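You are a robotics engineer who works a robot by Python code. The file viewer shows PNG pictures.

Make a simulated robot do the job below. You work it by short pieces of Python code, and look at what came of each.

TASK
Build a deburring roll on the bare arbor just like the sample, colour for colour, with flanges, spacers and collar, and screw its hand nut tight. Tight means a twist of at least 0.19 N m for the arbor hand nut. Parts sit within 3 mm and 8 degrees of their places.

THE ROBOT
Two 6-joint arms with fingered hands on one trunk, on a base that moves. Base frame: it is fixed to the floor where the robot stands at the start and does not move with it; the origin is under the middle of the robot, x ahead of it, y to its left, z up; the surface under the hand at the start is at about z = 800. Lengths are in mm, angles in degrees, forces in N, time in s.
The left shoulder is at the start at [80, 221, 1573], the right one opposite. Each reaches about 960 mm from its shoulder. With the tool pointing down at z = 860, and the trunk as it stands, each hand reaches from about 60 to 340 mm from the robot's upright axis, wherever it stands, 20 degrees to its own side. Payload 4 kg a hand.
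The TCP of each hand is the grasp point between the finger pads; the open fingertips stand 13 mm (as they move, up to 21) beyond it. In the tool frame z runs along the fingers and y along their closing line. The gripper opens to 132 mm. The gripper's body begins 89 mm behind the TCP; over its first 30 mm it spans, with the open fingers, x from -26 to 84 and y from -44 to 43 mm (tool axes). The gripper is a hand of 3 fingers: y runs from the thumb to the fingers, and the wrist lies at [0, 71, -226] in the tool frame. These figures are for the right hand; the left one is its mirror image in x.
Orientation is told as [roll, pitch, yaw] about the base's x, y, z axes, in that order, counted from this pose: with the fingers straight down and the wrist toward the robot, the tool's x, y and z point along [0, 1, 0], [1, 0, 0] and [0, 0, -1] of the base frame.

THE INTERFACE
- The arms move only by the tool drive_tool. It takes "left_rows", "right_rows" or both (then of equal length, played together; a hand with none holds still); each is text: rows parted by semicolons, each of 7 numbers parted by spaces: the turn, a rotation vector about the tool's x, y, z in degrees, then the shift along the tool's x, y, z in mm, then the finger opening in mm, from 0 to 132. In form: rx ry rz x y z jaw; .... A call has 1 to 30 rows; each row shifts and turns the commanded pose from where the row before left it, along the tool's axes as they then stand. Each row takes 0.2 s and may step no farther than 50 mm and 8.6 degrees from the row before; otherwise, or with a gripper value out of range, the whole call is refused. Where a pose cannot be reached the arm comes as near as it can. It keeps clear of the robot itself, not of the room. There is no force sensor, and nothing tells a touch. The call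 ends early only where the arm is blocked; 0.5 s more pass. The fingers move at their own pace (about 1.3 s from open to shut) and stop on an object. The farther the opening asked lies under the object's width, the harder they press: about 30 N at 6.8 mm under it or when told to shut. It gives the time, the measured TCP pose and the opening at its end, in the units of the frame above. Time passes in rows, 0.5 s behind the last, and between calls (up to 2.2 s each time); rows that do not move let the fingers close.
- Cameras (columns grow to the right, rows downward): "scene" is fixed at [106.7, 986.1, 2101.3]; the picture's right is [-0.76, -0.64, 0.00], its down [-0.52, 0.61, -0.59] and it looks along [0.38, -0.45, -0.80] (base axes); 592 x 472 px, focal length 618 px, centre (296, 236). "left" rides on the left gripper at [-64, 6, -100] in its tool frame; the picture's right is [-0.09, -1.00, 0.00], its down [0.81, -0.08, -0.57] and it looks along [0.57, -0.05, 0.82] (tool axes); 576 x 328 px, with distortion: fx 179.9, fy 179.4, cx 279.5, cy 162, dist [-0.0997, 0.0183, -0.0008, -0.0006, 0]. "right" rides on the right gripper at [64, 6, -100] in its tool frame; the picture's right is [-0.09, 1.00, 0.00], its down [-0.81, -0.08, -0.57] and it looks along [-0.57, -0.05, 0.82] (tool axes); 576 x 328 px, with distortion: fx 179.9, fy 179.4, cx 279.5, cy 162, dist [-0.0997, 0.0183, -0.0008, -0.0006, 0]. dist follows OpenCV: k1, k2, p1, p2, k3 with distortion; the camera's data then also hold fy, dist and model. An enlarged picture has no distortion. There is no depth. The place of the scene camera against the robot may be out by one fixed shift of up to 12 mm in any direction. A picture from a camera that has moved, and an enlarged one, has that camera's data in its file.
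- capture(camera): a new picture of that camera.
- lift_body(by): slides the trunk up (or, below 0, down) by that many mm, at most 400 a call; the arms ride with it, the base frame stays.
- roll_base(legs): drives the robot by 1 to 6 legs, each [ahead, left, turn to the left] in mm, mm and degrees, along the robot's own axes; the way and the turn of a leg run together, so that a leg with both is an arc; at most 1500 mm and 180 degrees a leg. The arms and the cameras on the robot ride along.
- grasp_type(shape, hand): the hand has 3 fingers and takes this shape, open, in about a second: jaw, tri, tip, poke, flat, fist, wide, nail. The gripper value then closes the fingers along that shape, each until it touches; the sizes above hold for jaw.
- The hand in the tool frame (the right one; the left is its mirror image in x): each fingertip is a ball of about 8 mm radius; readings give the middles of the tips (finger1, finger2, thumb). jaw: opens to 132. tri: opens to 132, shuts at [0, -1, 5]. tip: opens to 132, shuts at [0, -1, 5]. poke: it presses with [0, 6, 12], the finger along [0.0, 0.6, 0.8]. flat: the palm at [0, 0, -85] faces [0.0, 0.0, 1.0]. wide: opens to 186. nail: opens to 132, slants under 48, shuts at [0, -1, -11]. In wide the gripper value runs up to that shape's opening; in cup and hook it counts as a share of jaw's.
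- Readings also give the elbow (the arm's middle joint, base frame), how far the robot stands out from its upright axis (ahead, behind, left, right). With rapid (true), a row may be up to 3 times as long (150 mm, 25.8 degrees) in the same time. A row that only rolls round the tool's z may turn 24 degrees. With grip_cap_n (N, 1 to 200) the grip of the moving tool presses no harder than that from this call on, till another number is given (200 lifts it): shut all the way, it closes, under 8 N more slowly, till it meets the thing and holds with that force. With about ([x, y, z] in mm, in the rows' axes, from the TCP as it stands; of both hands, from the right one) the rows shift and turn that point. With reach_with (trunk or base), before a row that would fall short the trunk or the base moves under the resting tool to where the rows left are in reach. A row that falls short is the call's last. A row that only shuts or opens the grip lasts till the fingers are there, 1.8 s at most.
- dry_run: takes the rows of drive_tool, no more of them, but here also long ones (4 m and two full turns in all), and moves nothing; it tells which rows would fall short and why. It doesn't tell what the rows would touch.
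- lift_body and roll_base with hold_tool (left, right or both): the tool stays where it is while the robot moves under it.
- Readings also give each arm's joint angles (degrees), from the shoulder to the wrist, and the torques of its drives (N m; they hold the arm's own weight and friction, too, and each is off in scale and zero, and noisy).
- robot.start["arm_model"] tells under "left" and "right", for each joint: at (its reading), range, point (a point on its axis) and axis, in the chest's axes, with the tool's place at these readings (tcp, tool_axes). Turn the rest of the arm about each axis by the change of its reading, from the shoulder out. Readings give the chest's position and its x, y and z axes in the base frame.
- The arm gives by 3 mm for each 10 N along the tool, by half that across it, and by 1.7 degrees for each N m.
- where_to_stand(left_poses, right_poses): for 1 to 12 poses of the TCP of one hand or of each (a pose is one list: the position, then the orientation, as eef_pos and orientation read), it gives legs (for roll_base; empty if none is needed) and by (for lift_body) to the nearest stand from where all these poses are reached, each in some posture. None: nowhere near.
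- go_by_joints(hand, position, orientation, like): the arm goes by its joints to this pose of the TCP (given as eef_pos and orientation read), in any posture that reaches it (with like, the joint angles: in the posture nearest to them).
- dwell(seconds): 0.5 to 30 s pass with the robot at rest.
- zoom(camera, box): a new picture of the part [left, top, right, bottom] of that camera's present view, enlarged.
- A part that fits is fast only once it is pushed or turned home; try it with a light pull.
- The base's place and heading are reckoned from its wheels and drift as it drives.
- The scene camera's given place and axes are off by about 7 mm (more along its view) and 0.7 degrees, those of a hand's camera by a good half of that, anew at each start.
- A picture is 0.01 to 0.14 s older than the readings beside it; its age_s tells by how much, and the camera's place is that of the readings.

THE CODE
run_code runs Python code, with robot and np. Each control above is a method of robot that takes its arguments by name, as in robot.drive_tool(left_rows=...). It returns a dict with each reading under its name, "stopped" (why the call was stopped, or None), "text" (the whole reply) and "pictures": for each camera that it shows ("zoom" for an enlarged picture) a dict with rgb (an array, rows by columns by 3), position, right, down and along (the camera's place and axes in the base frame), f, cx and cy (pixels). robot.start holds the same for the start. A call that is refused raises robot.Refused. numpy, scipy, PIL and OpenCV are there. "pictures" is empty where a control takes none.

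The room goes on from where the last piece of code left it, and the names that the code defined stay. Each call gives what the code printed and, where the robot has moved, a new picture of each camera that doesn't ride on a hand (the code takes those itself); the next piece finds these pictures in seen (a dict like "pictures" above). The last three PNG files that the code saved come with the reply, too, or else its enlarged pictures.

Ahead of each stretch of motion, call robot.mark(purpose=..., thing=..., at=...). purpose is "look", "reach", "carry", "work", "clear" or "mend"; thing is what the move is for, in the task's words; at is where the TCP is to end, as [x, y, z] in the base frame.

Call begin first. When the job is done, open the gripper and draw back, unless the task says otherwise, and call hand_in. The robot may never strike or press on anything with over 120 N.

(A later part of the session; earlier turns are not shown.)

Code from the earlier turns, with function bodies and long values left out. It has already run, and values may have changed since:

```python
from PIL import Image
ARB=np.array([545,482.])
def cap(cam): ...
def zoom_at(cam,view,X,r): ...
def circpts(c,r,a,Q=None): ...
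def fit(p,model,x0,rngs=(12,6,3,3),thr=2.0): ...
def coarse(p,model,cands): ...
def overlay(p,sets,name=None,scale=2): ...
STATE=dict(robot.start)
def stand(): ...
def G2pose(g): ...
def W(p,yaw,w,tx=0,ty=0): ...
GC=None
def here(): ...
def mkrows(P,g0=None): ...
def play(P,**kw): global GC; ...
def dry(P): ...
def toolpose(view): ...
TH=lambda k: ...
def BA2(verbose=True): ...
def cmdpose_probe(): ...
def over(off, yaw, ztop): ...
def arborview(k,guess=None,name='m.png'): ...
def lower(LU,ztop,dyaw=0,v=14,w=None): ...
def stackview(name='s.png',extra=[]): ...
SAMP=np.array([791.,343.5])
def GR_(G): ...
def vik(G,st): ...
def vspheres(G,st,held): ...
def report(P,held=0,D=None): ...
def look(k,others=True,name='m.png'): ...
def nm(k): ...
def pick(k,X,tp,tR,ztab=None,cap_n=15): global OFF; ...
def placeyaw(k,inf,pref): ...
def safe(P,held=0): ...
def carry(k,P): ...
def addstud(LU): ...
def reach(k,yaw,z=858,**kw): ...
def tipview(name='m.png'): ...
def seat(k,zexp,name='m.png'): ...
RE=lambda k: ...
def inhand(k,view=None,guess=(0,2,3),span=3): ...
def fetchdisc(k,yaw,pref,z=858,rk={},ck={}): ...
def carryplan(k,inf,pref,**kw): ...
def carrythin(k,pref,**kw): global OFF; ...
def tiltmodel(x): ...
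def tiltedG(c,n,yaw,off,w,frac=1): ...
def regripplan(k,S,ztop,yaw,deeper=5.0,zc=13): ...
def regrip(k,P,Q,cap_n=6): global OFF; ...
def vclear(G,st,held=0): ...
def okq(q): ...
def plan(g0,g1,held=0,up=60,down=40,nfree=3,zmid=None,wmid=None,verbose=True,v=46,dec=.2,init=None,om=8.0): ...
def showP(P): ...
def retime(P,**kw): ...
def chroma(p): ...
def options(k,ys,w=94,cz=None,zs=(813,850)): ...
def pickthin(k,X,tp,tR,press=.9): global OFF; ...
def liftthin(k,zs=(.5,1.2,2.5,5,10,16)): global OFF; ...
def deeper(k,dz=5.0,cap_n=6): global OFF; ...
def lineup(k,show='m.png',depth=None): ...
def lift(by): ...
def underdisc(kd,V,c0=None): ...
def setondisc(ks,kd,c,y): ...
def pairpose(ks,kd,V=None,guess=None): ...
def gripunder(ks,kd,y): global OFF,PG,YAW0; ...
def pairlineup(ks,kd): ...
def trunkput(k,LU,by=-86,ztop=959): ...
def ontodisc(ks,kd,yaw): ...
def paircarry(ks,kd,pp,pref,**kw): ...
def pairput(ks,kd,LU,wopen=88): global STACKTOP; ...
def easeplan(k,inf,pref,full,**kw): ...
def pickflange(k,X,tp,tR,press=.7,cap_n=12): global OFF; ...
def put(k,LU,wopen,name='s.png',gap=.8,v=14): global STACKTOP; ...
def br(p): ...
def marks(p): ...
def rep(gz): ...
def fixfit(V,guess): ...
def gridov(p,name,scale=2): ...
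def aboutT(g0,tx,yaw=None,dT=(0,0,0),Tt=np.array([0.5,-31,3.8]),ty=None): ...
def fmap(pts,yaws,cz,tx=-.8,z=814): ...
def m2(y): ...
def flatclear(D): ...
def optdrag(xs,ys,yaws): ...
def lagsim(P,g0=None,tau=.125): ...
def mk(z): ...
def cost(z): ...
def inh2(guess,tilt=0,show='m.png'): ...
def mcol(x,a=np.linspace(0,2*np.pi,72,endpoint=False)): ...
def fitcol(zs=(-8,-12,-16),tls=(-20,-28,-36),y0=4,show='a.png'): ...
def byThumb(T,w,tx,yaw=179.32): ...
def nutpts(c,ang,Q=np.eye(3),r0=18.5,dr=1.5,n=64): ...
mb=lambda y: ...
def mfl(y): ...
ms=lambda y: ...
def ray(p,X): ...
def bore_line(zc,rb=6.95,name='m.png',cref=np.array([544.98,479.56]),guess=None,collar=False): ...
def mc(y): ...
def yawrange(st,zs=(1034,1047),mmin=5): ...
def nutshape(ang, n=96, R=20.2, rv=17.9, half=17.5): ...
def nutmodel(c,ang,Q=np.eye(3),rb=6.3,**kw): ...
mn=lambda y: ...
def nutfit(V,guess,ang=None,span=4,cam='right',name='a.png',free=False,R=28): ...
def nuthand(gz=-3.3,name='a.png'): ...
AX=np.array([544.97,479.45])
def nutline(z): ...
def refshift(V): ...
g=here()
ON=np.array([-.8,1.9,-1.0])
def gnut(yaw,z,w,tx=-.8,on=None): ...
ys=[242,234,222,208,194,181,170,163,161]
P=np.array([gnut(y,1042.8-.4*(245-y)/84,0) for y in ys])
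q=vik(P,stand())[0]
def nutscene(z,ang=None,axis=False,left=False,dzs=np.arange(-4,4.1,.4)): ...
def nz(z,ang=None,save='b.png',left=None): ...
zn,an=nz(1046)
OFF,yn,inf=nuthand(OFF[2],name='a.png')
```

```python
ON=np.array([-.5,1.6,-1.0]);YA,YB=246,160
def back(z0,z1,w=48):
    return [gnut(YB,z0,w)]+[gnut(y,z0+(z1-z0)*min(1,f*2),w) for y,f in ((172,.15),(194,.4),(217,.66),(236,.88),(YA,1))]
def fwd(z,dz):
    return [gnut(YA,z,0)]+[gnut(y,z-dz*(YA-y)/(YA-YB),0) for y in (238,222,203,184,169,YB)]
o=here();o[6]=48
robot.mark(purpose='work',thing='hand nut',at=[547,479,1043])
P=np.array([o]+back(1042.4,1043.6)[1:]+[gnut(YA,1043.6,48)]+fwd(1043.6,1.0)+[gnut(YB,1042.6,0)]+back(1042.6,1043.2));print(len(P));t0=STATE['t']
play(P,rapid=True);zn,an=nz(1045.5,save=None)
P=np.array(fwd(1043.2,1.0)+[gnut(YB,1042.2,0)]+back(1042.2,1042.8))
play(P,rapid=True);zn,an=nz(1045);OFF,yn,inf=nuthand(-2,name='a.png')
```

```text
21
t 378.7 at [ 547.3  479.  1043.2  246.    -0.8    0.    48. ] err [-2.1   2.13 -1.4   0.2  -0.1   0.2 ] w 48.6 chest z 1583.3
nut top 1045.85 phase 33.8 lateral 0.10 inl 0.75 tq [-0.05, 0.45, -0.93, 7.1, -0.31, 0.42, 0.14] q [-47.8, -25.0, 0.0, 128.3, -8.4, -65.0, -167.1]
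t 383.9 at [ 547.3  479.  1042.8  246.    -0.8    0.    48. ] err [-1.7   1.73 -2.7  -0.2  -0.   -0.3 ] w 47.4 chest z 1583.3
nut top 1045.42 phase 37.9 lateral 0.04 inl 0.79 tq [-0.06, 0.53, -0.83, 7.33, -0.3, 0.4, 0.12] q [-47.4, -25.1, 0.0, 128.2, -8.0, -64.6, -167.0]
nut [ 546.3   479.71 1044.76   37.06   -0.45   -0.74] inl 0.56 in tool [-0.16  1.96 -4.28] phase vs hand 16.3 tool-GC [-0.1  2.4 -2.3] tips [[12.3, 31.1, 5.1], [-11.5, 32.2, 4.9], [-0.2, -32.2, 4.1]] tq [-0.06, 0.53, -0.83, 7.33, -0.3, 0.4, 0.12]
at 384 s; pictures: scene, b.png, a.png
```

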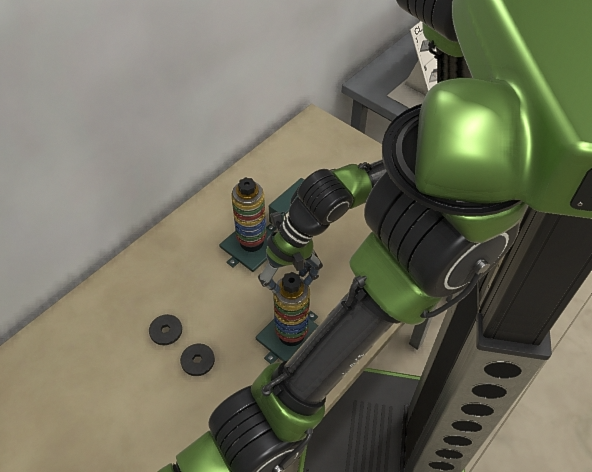

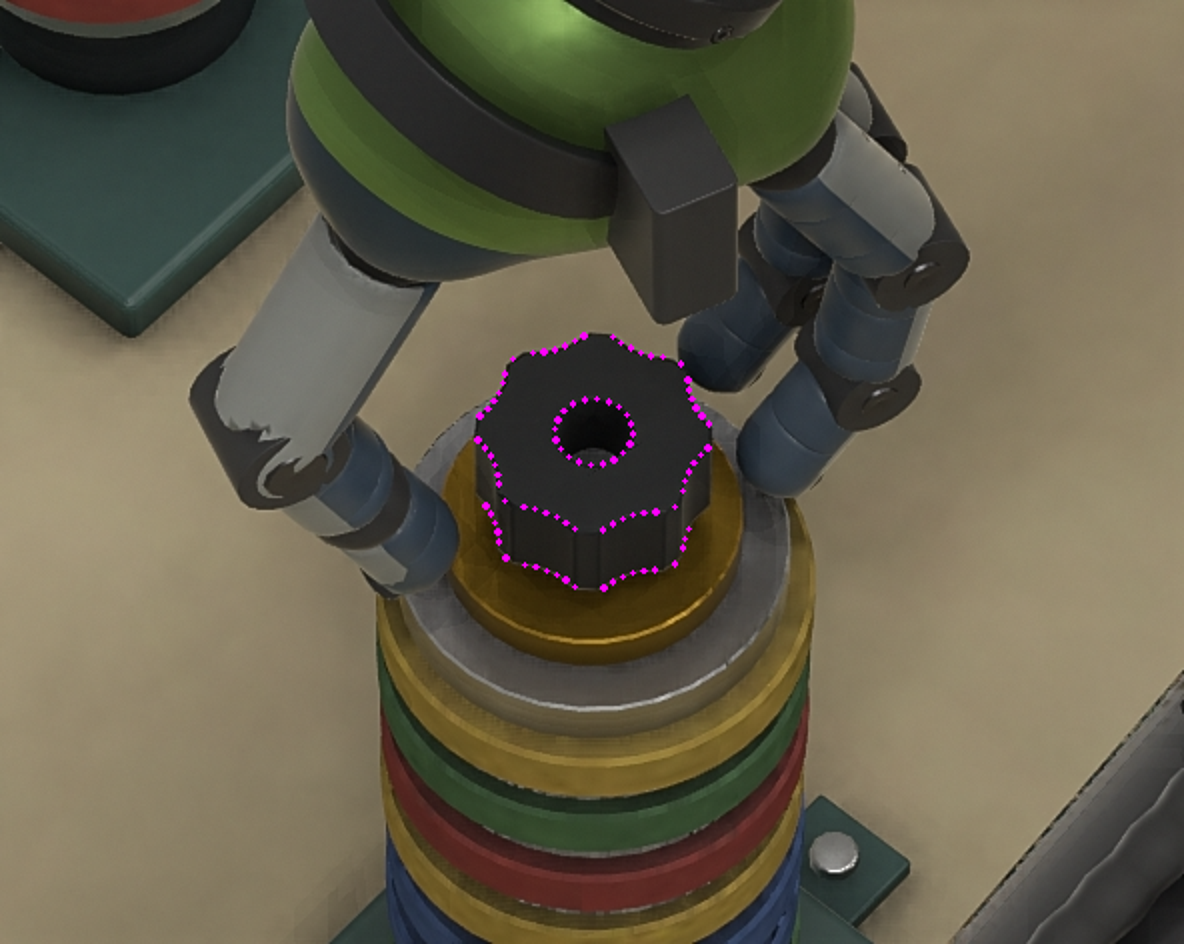

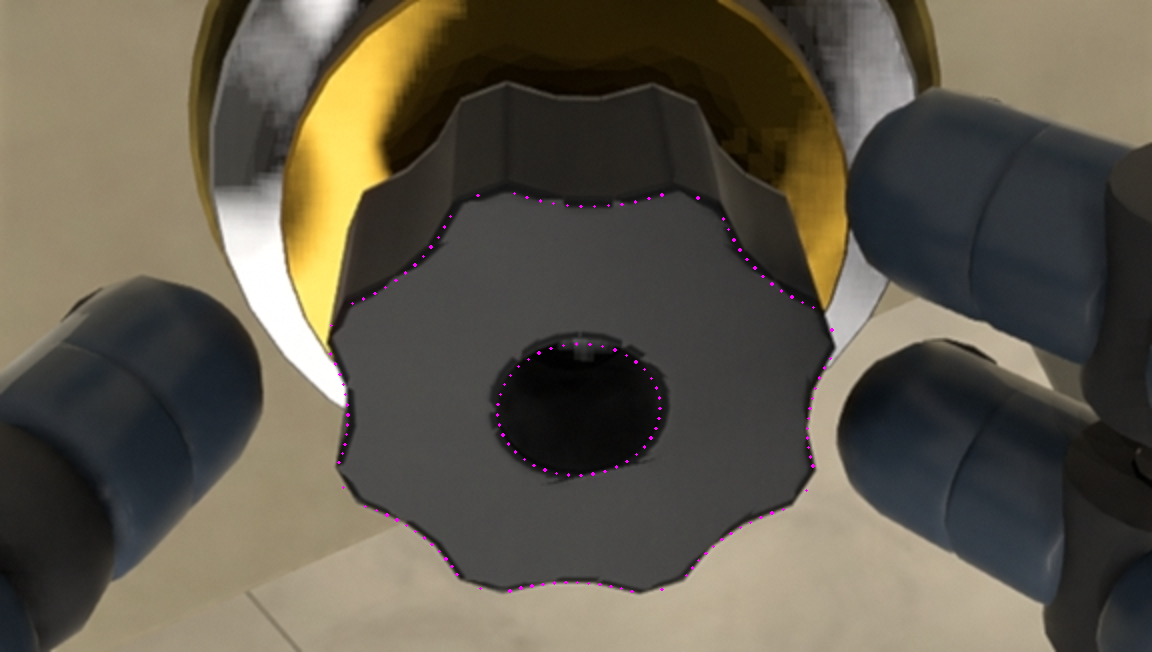

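```python
from scipy.interpolate import CubicSpline
K=np.array([(0,-7.6),(-8,-8.9),(-16,-12.6),(-22,-7),(-23,3),(-18,7.8),(-9,7.8),(0,8.8),(9,7.8),(18,7.8),(23,3),(22,-7),(16,-12.6),(8,-8.9),(0,-7.6)],float)
sK=np.r_[0,np.cumsum(np.linalg.norm(np.diff(K,axis=0),axis=1))];cs=CubicSpline(sK/sK[-1],K,bc_type='periodic');NR=11
tt=np.arange(NR)/NR;Y=cs(np.arange(220)/220);F=np.fft.rfft(Y,axis=0);om=2*np.pi*np.arange(len(F))/(NR*.2);gain=(1+.7*(om*.125)**2)/np.sinc(np.arange(len(F))/NR)**2;gain[5:]=0
U=np.fft.irfft(F*gain[:,None],220,axis=0)[::20];print(sK[-1],U.round(1))
YR=226
def roll(n,z0,z1,enter=True):
    C=[np.array([3.,-4.])]+[U[i%NR] for i in range(n*NR+1)]+[np.array([-4.,-3.]),np.array([-.5,1.6])]
    return np.array([gnut(YR,z0+(z1-z0)*i/(len(C)-1),48,on=np.r_[c,0]) for i,c in enumerate(C)])
P=np.vstack([[gnut(239,1043.2,48),gnut(231,1043.6,48,on=np.array([2,0,0]))],roll(2,1043.8,1042)]);print(len(P))
L_=lagsim(P);cc=np.array([(G2pose(g)[1].T@(np.r_[AX-[-1.45,1.65],g[2]-4.5]-g[:3]))[:2] for g in L_])
pen=28.2-np.stack([np.linalg.norm(cc-np.array(t),axis=1) for t in ((0,-32.3),(12,31.7),(-12,31.7))],1);print('interference max',pen.max(0).round(1),'drive mm',(np.linalg.norm(np.diff(cc,axis=0),axis=1)*(pen.max(1)[1:]>1.5)).sum().round())
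q,mg,c=vclear(P,stand(),0);print(mg.min(),c['body'].min());dry(P)
robot.mark(purpose='work',thing='hand nut',at=list(P[-1,:3].round()));z_0,a_0=zn,an
play(P);zn,an=nz(1044);print('sank %.2f = %.0f deg; phase change %.0f'%(z_0-zn,(z_0-zn)/1.75*360,(a_0-an)%45))
```

```text
120.32558763629189 [[ -0.   -1.1]
 [-10.8 -13.7]
 [-21.9 -15.6]
 [-28.2   4.1]
 [-18.1  10.5]
 [ -4.    8. ]
 [  4.    8. ]
 [ 18.1  10.5]
 [ 28.2   4.1]
 [ 21.9 -15.6]
 [ 10.8 -13.7]]
28
interference max [5.4 5.3 4. ] drive mm 138.0
13.400784059604007 78.58057299282575
every row is in reach
t 390.1 at [ 548.   478.7 1042.   226.    -0.8    0.    48. ] err [-0.38  1.7  -0.7  -0.   -0.   -0.2 ] w 47.4 chest z 1583.3
nut top 1045.09 phase 20.1 lateral -0.12 inl 0.78 tq [0.12, 1.77, -0.86, 6.56, -0.45, 0.32, 0.11] q [-52.4, -23.8, 0.0, 127.4, -23.3, -71.8, -142.1]
sank 0.33 = 67 deg; phase change 18
at 390 s; pictures: scene, b.png
```

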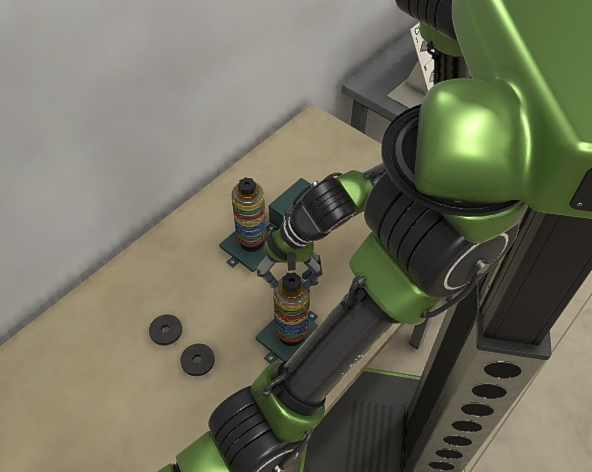

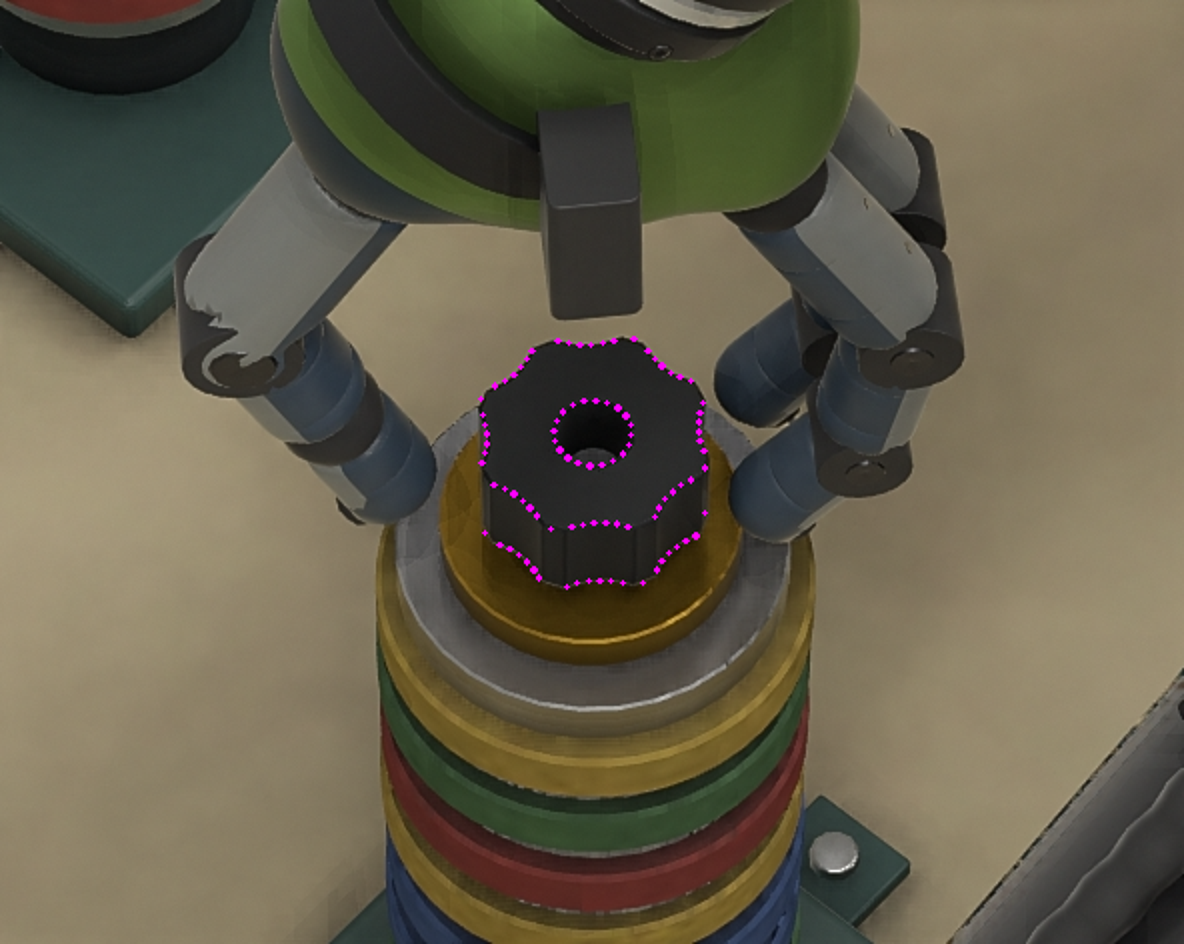

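```python
print(STATE['right_joint torques'])
def thumb_y(x,D): return -32.3+np.sqrt(D*D-x*x)
C=[(8,-1),(16,-6),(16,thumb_y(16,23)),(11,thumb_y(11,22)),(5.5,thumb_y(5.5,22)),(0,thumb_y(0,22))]
P=np.array([gnut(YR,1042,48,on=np.r_[c,0]) for c in C]);dry(P)
robot.mark(purpose='work',thing='hand nut',at=list(P[-1,:3].round()));z_0,a_0=zn,an
play(P);zn,an=nz(1044.5);print('sank %.2f = %.0f deg; phase change %.0f'%(z_0-zn,(z_0-zn)/1.75*360,(a_0-an)%45))
V=cap('right');tp,tR=toolpose(V);y,i=nutfit(V,np.r_[AX,zn],name='a.png');print('nut in tool',(tR.T@(y[:3]-tp)).round(1),i['inl'],STATE['right_fingertips'])
```

```text
[0.12, 1.77, -0.86, 6.56, -0.45, 0.32, 0.11]
every row is in reach
t 391.9 at [ 539.4  470.5 1042.   226.    -0.8    0.    48. ] err [-2.36  3.61  0.1   0.1  -0.   -0.4 ] w 50.5 chest z 1583.6
nut top 1045.07 phase 41.4 lateral 0.12 inl 0.84 tq [-0.89, -1.22, -0.88, 6.14, -0.48, -0.56, -0.03] q [-55.1, -25.2, 0.0, 128.4, -24.7, -72.3, -139.5]
sank 0.02 = 4 deg; phase change 24
nut in tool [  1.  -10.3  -2.2] 0.5347222222222222 [[12.3, 31.1, 5.1], [-11.5, 32.2, 4.9], [0.4, -35.5, 3.8]]
at 392 s; pictures: scene, b.png, a.png
```

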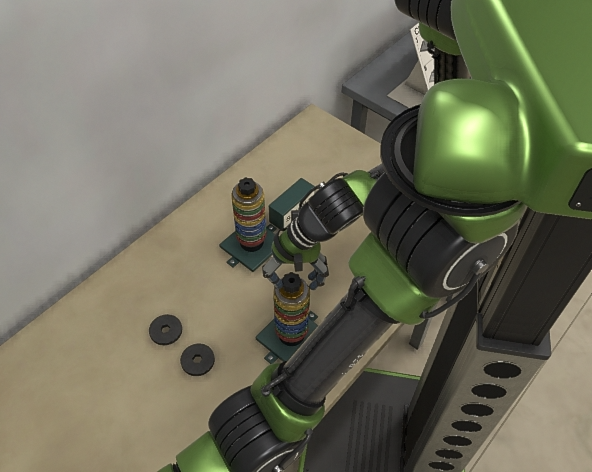

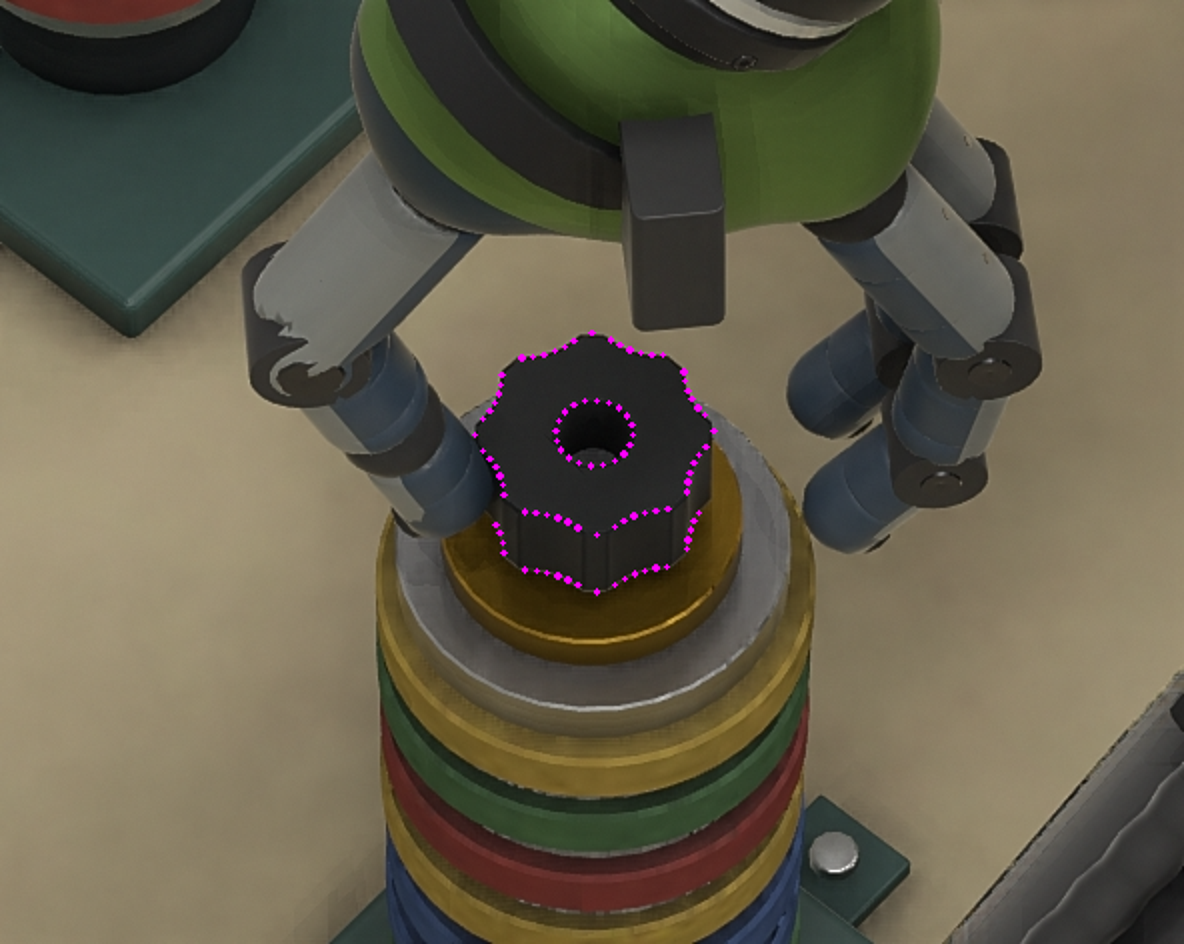

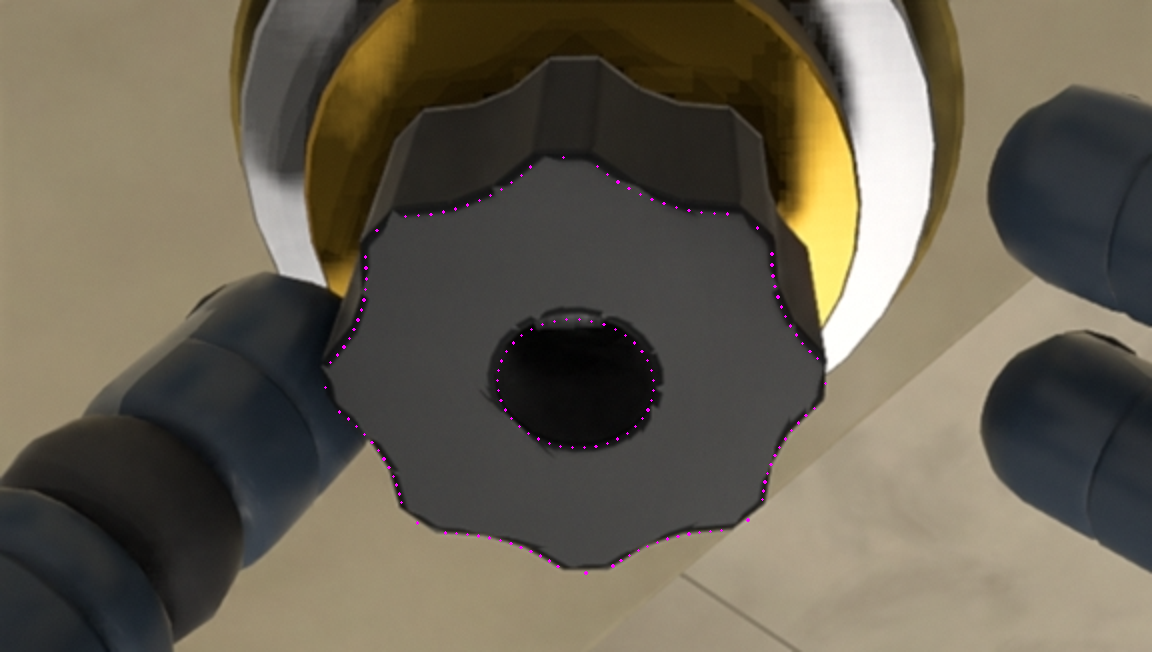

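```python
def oval(n,z0,z1,start=0,ax=29.5,ay=17.5,N=12,tail=True):
    th=2*np.pi*np.arange(start+1,int(round(n*N))+1)/N;s,c=np.sin(th),np.cos(th)
    C=np.c_[-ax*s,-ay*np.sign(c)*np.abs(c)**.8]
    if tail: C=np.vstack([C,[C[-1,0]*.6,C[-1,1]*.2],[-.5,1.6]])
    return np.array([gnut(YR,z0+(z1-z0)*i/(len(C)-1),48,on=np.r_[c_,0]) for i,c_ in enumerate(C)])
def simroll(P):
    L_=lagsim(P);cc=np.array([(G2pose(g)[1].T@(np.r_[AX-[-1.45,1.65],g[2]-4.5]-g[:3]))[:2] for g in L_])
    pen=26.5-np.stack([np.linalg.norm(cc-np.array(t),axis=1) for t in ((0,-32.3),(12,31.7),(-12,31.7))],1);print('rows',len(P),'interference max',pen.max(0).round(1),'drive mm',(np.linalg.norm(np.diff(cc,axis=0),axis=1)*(pen.max(1)[1:]>1.5)).sum().round())
P=oval(2+2/12,1042,1040.6);simroll(P);q,mg,c=vclear(P,stand(),0);print(mg.min(),c['body'].min());dry(P)
robot.mark(purpose='work',thing='hand nut',at=list(P[-1,:3].round()));z_0,a_0=zn,an
play(P);zn,an=nz(1043.5);print('sank %.2f = %.0f deg; phase change %.0f'%(z_0-zn,(z_0-zn)/1.75*360,(a_0-an)%45),STATE['right_fingertips'])
```

```text
rows 28 interference max [9.9 9.6 9.4] drive mm 175.0
17.663071828389803 77.86220092548615
every row is in reach
t 398.2 at [ 548.   478.7 1040.6  226.    -0.8    0.    48. ] err [-1.98  0.3   1.1  -0.   -0.   -0.2 ] w 48.4 chest z 1583.2
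nut top 1043.67 phase 28.2 lateral 0.18 inl 0.77 tq [-0.32, 0.72, -0.88, 6.91, -0.45, 0.36, 0.16] q [-52.6, -24.0, 0.0, 127.5, -23.4, -71.7, -141.9]
sank 1.40 = 289 deg; phase change 13 [[12.3, 31.1, 5.1], [-12.7, 30.6, 5.3], [-0.3, -33.3, 4.0]]
at 398 s; pictures: scene, b.png
```

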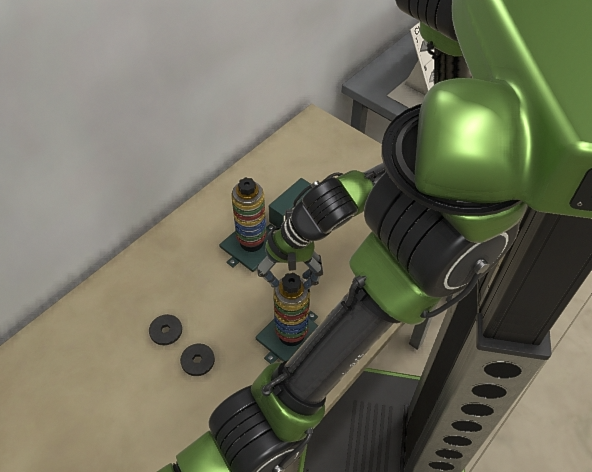

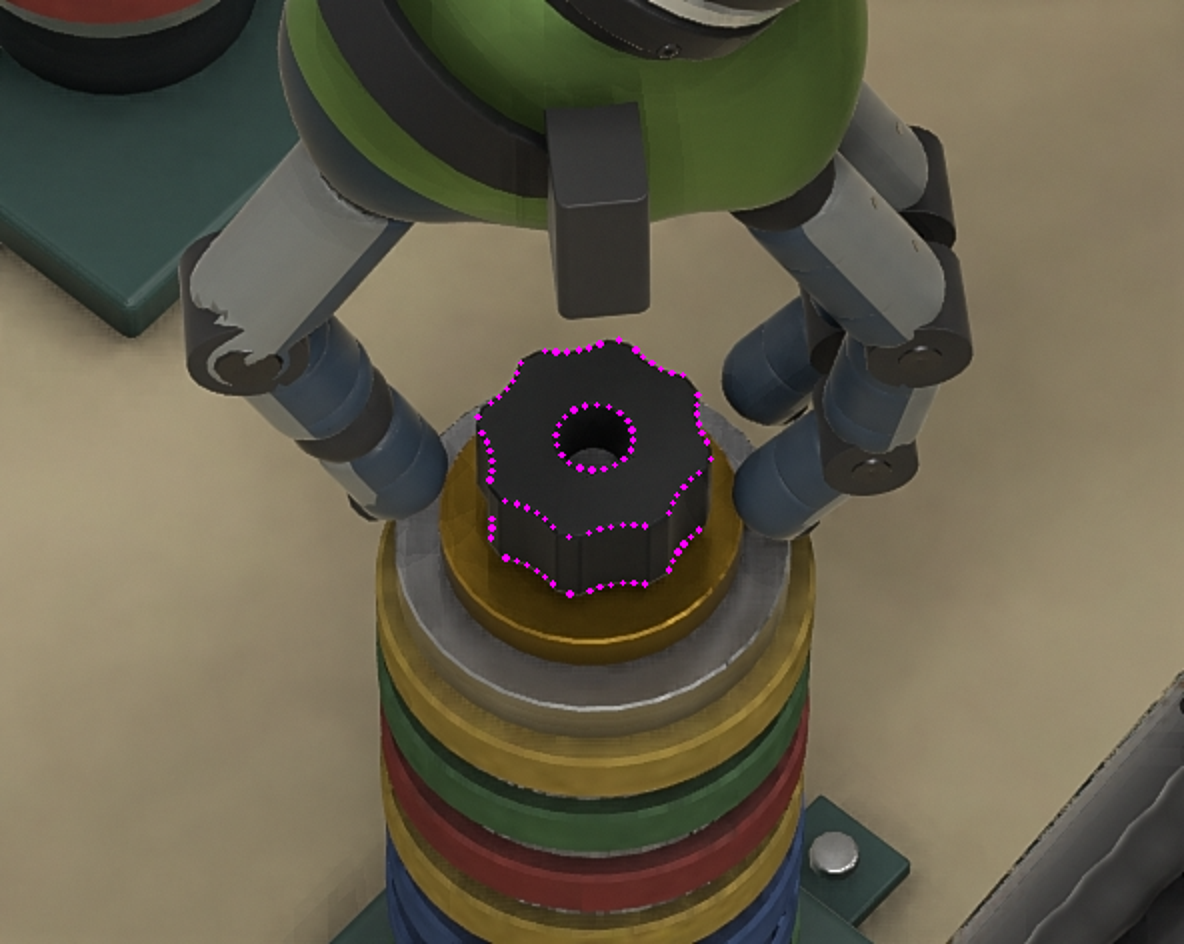

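```python
def ovalp(i0,i1,z0,z1,ax=30.5,ay=19,N=12,head=[],tail=[]):
    th=2*np.pi*np.arange(i0,i1+1)/N;s,c=np.sin(th),np.cos(th);C=np.array(head+list(np.c_[-ax*s,-ay*np.sign(c)*np.abs(c)**.8])+tail,float)
    return np.array([gnut(YR,z0+(z1-z0)*i/(len(C)-1),48,on=np.r_[c_,0]) for i,c_ in enumerate(C)])
def run(P,zg):
    global zn,an
    q,mg,c=vclear(P,stand(),0);assert mg.min()>5 and c['body'].min()>20
    robot.mark(purpose='work',thing='hand nut',at=list(P[-1,:3].round()));z_0,a_0=zn,an
    play(P);zn,an=nz(zg);print('sank %.2f = %.0f deg; phase change %.0f'%(z_0-zn,(z_0-zn)/1.75*360,(a_0-an)%45))
run(ovalp(-1,27,1040.3,1039,head=[(14,-5)]),1041.8)
assert zn<1042.6
run(ovalp(28,57,1039,1038),1040)
```

```text
t 404.9 at [ 568.5  456.7 1039.   226.    -0.8    0.    48. ] err [-2.45  1.09 -0.5  -0.   -0.   -0.3 ] w 48.1 chest z 1583.2
nut top 1041.72 phase 30.5 lateral 0.06 inl 0.85 tq [-0.86, 0.03, -0.8, 6.85, -0.56, 0.3, 0.25] q [-46.5, -26.9, 0.0, 128.9, -20.2, -68.2, -147.2]
sank 1.95 = 400 deg; phase change 43
t 411.4 at [ 524.6  499.1 1038.   226.    -0.8    0.    48. ] err [-1.57  0.32 -1.6  -0.   -0.   -0.3 ] w 46.8 chest z 1583.2
nut top 1039.98 phase 42.9 lateral -0.08 inl 0.59 tq [-0.09, 2.88, -0.97, 6.42, -0.5, 0.22, 0.12] q [-58.6, -21.0, 0.0, 124.6, -26.5, -74.2, -136.4]
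sank 1.74 = 359 deg; phase change 33
at 411 s; pictures: scene, b.png
```

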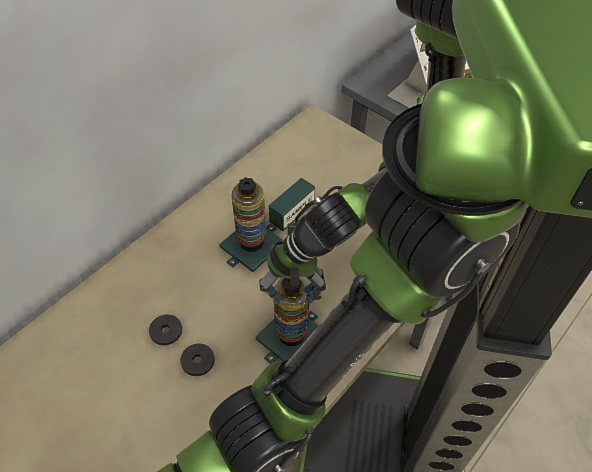

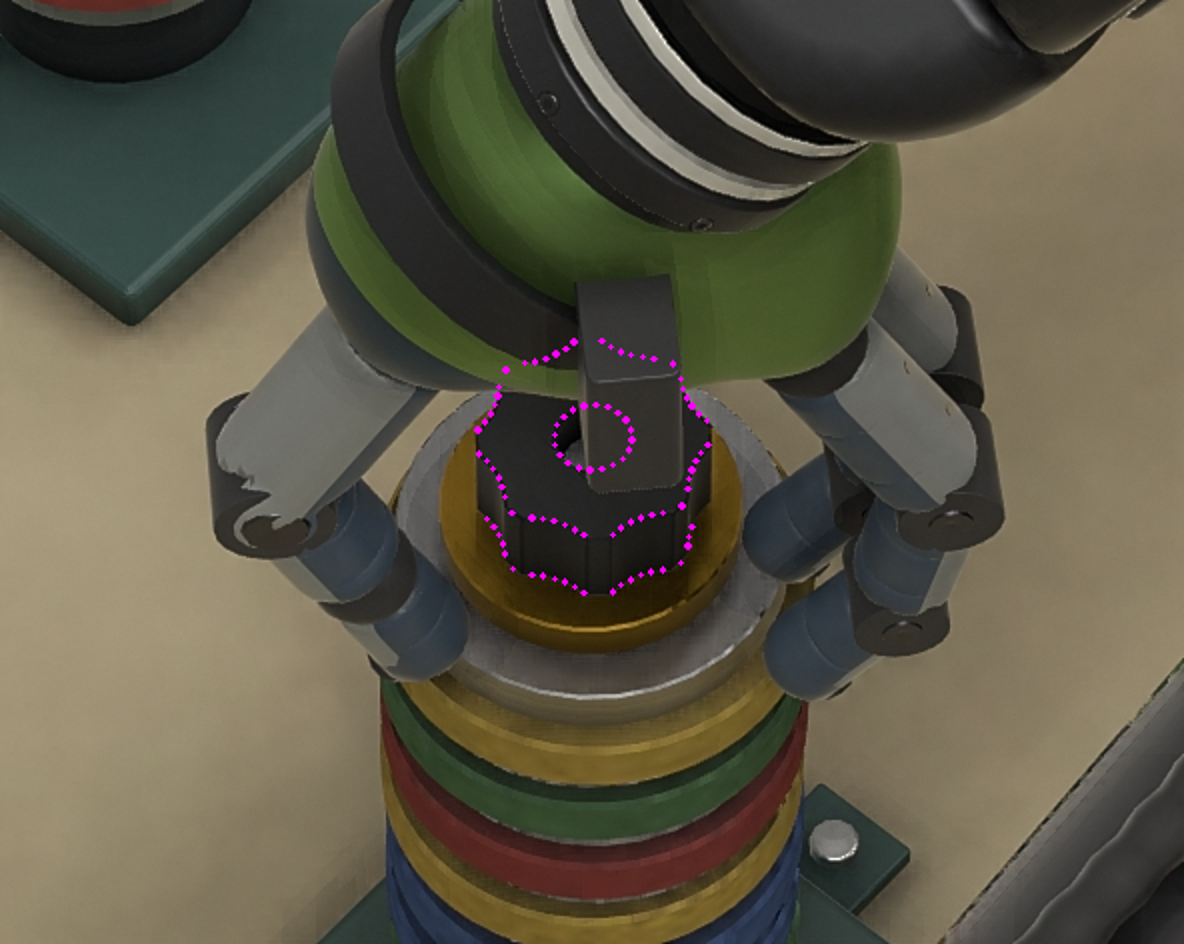

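```python
run(ovalp(58,87,1038,1037.3),1038.3)
sv=cap('scene');ps=zoom_at('scene',sv,np.r_[ARB,1020],42);vv=ps['position']-np.r_[ARB,1020];b0=np.arctan2(vv[1],vv[0]);lat=np.array([-np.sin(b0),np.cos(b0)]);e0=np.array([np.cos(b0),np.sin(b0)])
def mc(y):
    c=AX+lat*y[1]+e0*y[2];L=[circpts(np.r_[c,y[0]-.25],25.75,b0+np.linspace(-1.4,1.4,40)),circpts(np.r_[c,1012.1],26,b0+np.linspace(-1.1,1.1,24))]
    return np.concatenate([l[0] for l in L]),np.concatenate([l[1] for l in L])
y,i=fit(ps,mc,[1019.5,-.4,0],(2,1.5));print('collar top, lateral, along',y,i['inl']);overlay(ps,[(i['uv'][::2],'magenta')],'c.png',scale=2)
```

```text
t 418.1 at [ 568.5  456.7 1037.3  226.    -0.8    0.    48. ] err [ 1.45 -1.21 -1.   -0.   -0.   -0.3 ] w 47.7 chest z 1583.2
nut top 1039.88 phase 39.1 lateral 0.04 inl 0.91 tq [-0.85, 0.1, -0.83, 7.0, -0.54, 0.29, 0.23] q [-45.5, -27.1, 0.0, 128.6, -19.7, -67.3, -148.0]
sank 0.10 = 20 deg; phase change 4
collar top, lateral, along [1018.61   -0.61   -0.61] 0.828125
at 418 s; pictures: scene, b.png, c.png
```

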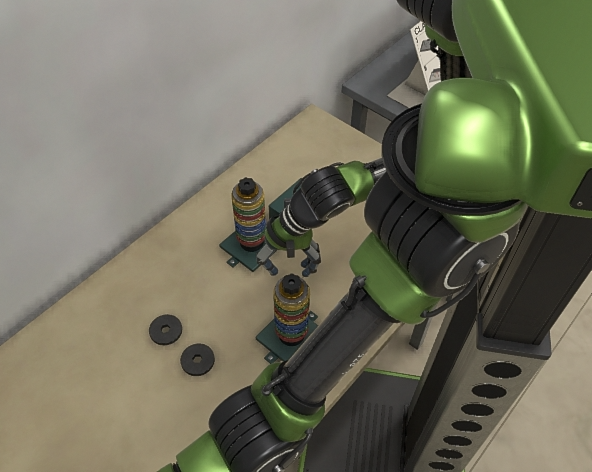

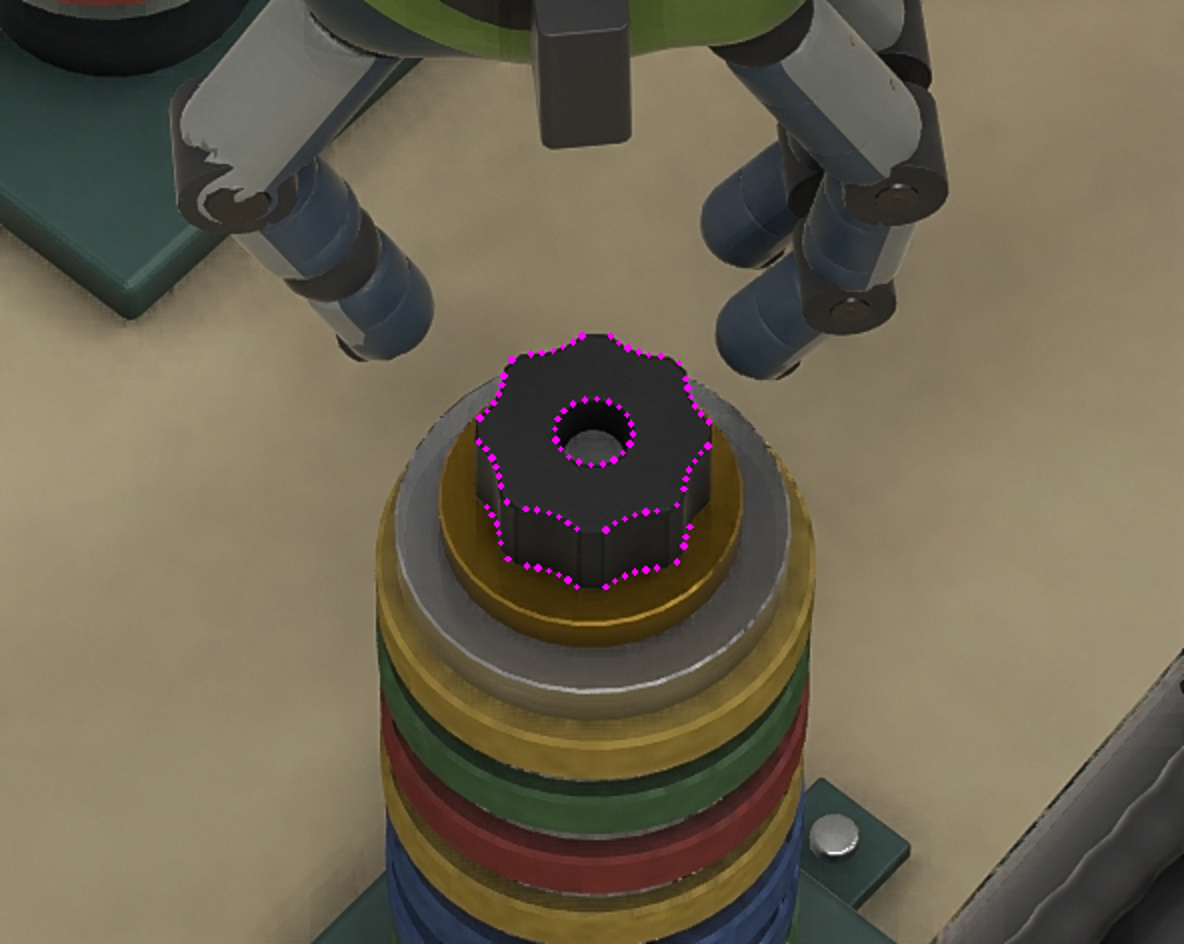

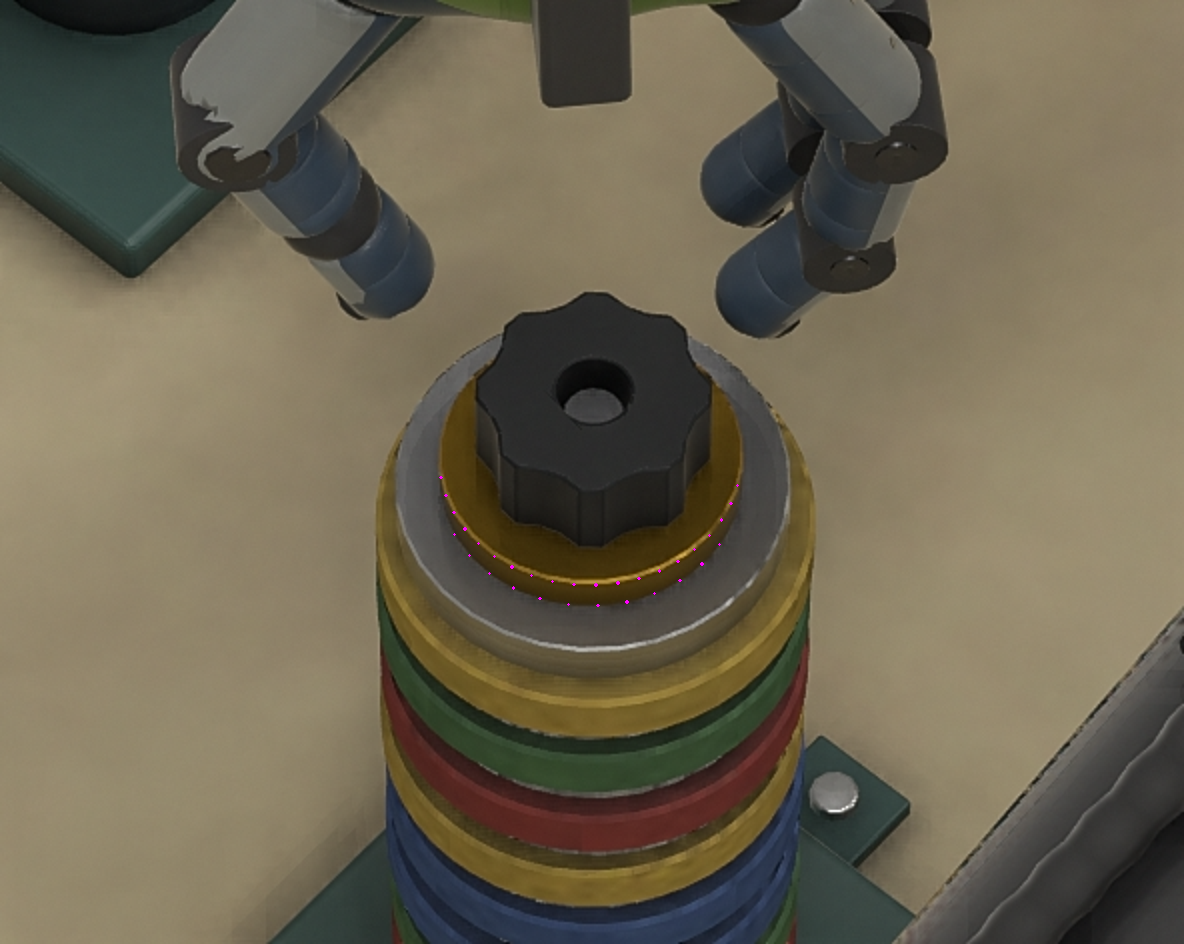

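```python
def topfit(c0,name):
    sv=cap('scene');p=zoom_at('scene',sv,np.r_[c0,1020],44);vv=p['position']-np.r_[c0,1020];b0=np.arctan2(vv[1],vv[0]);e0=np.array([np.cos(b0),np.sin(b0)])
    def mf(y):
        L=[circpts([y[0],y[1],1011.8],33.7,b0+np.linspace(-2.3,2.3,80)),circpts([y[0],y[1],1002.2],34,b0+np.linspace(-1.1,1.1,20))];return np.concatenate([l[0] for l in L]),np.concatenate([l[1] for l in L])
    gq=np.arange(-4,4.1,.5);yf=coarse(p,mf,[[c0[0]+i,c0[1]+j] for i in gq for j in gq]);yf,i1=fit(p,mf,yf,(2,1.5),thr=1.)
    lat=np.array([-e0[1],e0[0]])
    mc=lambda y:circpts(np.r_[yf+lat*y[1],y[0]],25.75,b0+np.linspace(-1.9,1.9,60));yc=coarse(p,mc,[[z,l] for z in np.arange(1018,1024,.3) for l in (-.5,0,.5)]);yc,i2=fit(p,mc,yc,(1.5,1.5),thr=1.)
    mn=lambda y:nutmodel(np.r_[yf+lat*y[1],y[0]],y[2],rb=6.5,R=20.0,rv=17.7);yn=coarse(p,mn,[[z,0,a] for z in np.arange(1034,1044,.5) for a in range(0,45,3)]);yn,i3=fit(p,mn,yn,(2,1.5),thr=1.)
    k=(nutshape(yn[2])[0][:,:2]@e0)>6
    def mb(y): P,T=nutshape(yn[2],R=20.1,rv=17.9);return (np.r_[yf+lat*yn[1],y[0]]+P)[k],T[k]
    yb=coarse(p,mb,[[z] for z in np.arange(yn[0]-22,yn[0]-14,.3)]);yb,i4=fit(p,mb,yb,(1.5,1.5),thr=.8)
    ms=lambda y:circpts(np.r_[yf+lat*yn[1],y[0]],5.3,b0+np.pi+np.linspace(-1.1,1.1,16));ys=coarse(p,ms,[[z] for z in np.arange(1029,1035,.3)]);ys,i5=fit(p,ms,ys,(1.5,1.5),thr=.8)
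    print(name,'axis',yf.round(2),'collar',yc.round(2),'nut',yn.round(2),'nut bottom',yb.round(2),'stud',ys.round(2),[round(i['inl'],2) for i in (i1,i2,i3,i4,i5)])
    im=overlay(p,[],scale=2).crop((342,230,842,730)).resize((750,750),Image.BICUBIC);return im
A_=topfit(AX,'mine');B_=topfit(np.array(SAMP[:2],float),'sample');im=Image.new('RGB',(1500,750));im.paste(A_,(0,0));im.paste(B_,(750,0));im.save('a.png')
V=cap('right');overlay(zoom_at('right',V,np.r_[AX,1025],42),[],'b.png',scale=2)
```

```text
mine axis [544.91 480.1 ] collar [1022.35   -0.32] nut [1040.65    0.44   39.38] nut bottom [1022.82] stud [1032.46] [0.63, 0.78, 0.82, 0.9, 0.31]
sample axis [792.62 344.34] collar [1019.84    0.  ] nut [1038.76    0.08    4.94] nut bottom [1021.02] stud [1031.58] [0.74, 0.97, 0.85, 0.98, 1.0]
at 418 s; pictures: a.png, b.png
```

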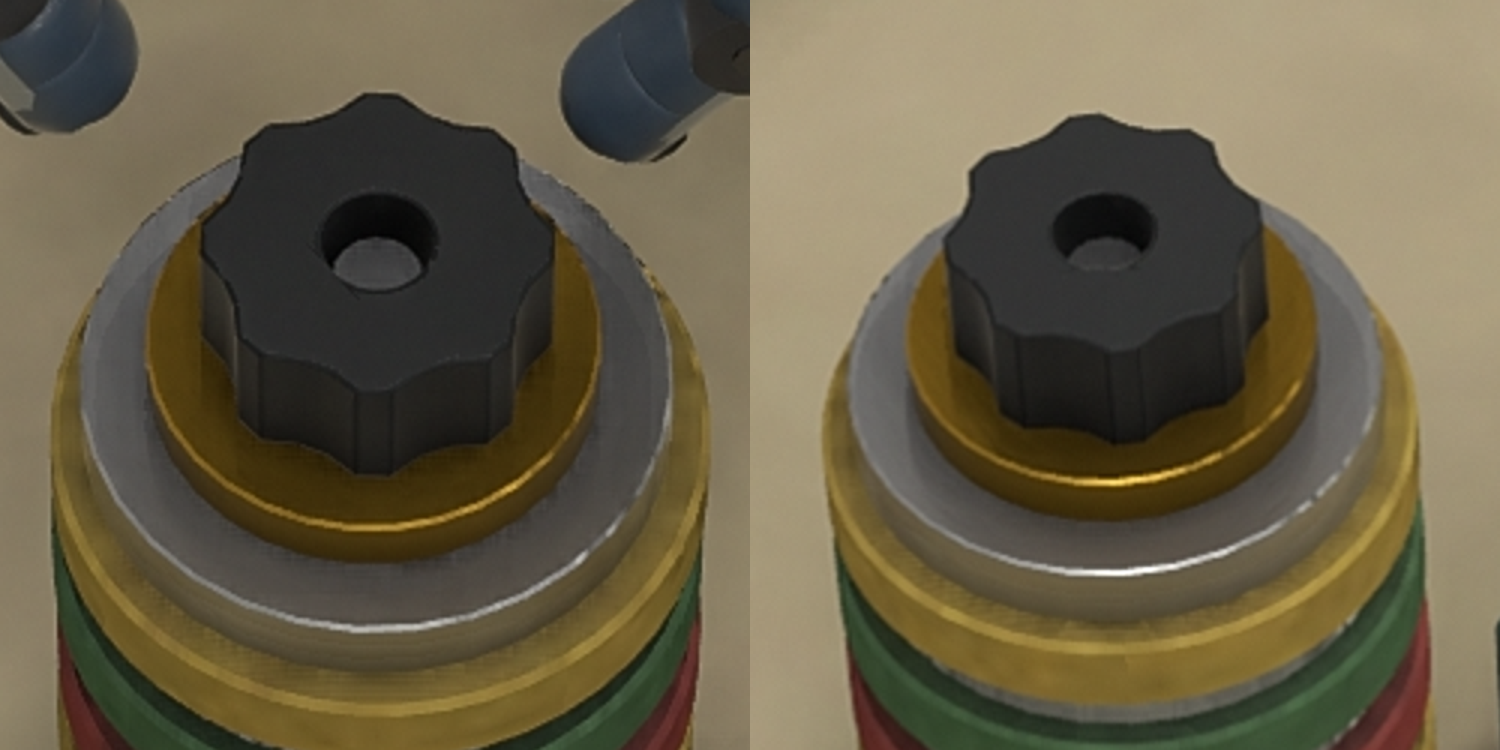

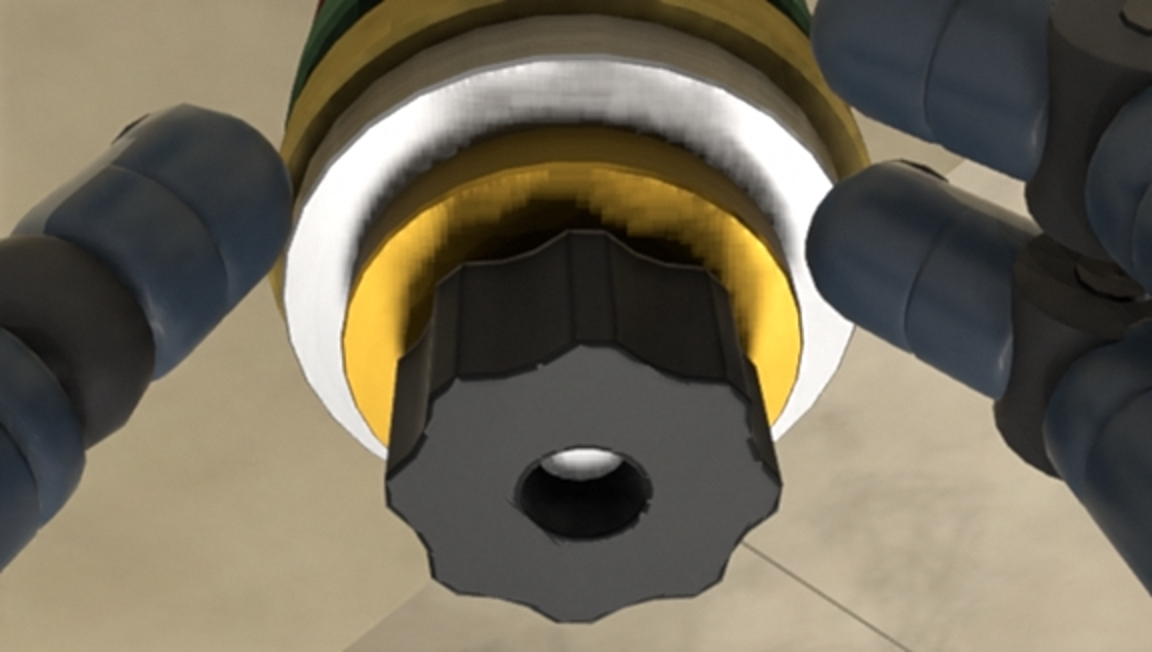

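```python
P=np.array([gnut(y,z,48,on=np.array([cx,cy,0])) for y,z,cx,cy in ((229,1038,-22,0),(236,1038.8,-11,.6),(243,1039.3,-3,1.2),(246,1039.3,-.5,1.6))]+[gnut(246,1039.3,48),gnut(246,1039.3,0)])
robot.mark(purpose='reach',thing='hand nut',at=list(P[-1,:3].round()));play(P,grip_cap_n=15)
zn,an=nz(1040,an,save=None);OFF,yn,inf=nuthand(-2,name=None);tq0=np.array(STATE['right_joint torques']);ph0=(yn[3]-GC[3])%45
P=np.array([gnut(y,1039.3-.25*(246-y)/40,0) for y in (242,235,227,219,212,207,206)])
robot.mark(purpose='work',thing='hand nut',at=list(P[-1,:3].round()));z_0,a_0=zn,an;play(P)
zn,an=nz(1039.8,left=False);OFF,yn,inf=nuthand(-2,name='a.png');print('sank %.2f; nut turned (mod 45) %.1f of 40; slip in hand %.1f'%(z_0-zn,(a_0-an)%45,((yn[3]-GC[3])-ph0+10)%45-10))
```

```text
t 420.7 at [ 547.3  479.  1039.3  246.    -0.8    0.     0. ] err [ 0.5   1.63 -1.9  -0.1  -0.2  -0.3 ] w 33.6 chest z 1583.2
nut top 1039.85 phase 39.4 lateral 0.06 inl 0.87 tq [-0.75, 1.76, -0.76, 6.82, -0.13, 0.63, 0.39] q [-46.9, -25.2, 0.0, 127.7, -7.7, -64.2, -167.6]
nut [ 544.74  479.29 1037.73   38.77    0.11   -0.9 ] inl 0.58 in tool [-2.73  1.46 -1.91] phase vs hand 17.8 tool-GC [ 0.5  0.5 -3.5] tips [[12.4, 23.9, 4.7], [-12.2, 25.4, 4.2], [0.3, -24.9, 4.2]] tq [-0.75, 1.76, -0.76, 6.82, -0.13, 0.63, 0.39]
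t 422.5 at [ 548.5  478.3 1039.   206.    -0.8    0.     0. ] err [-1.8   0.76 -1.55  0.8  -0.3   0.2 ] w 33.9 chest z 1583.7
nut top 1039.66 phase 21.1 lateral 0.16 inl 0.86 tq [-1.09, 3.55, -0.78, 7.06, -0.39, 0.3, 1.01] q [-56.5, -21.0, 0.0, 124.8, -33.5, -83.2, -122.2]
nut [ 545.58  481.26 1037.     20.9     1.     -0.68] inl 0.58 in tool [-3.4   1.09 -0.42] phase vs hand -5.9 tool-GC [-0.4  0.4 -2.5] tips [[11.7, 22.3, 5.9], [-12.1, 24.1, 4.2], [0.0, -24.6, 2.8]] tq [-1.09, 3.55, -0.78, 7.06, -0.39, 0.3, 1.01]
sank 0.19; nut turned (mod 45) 18.3 of 40; slip in hand 22.1
at 422 s; pictures: scene, b.png, a.png
```

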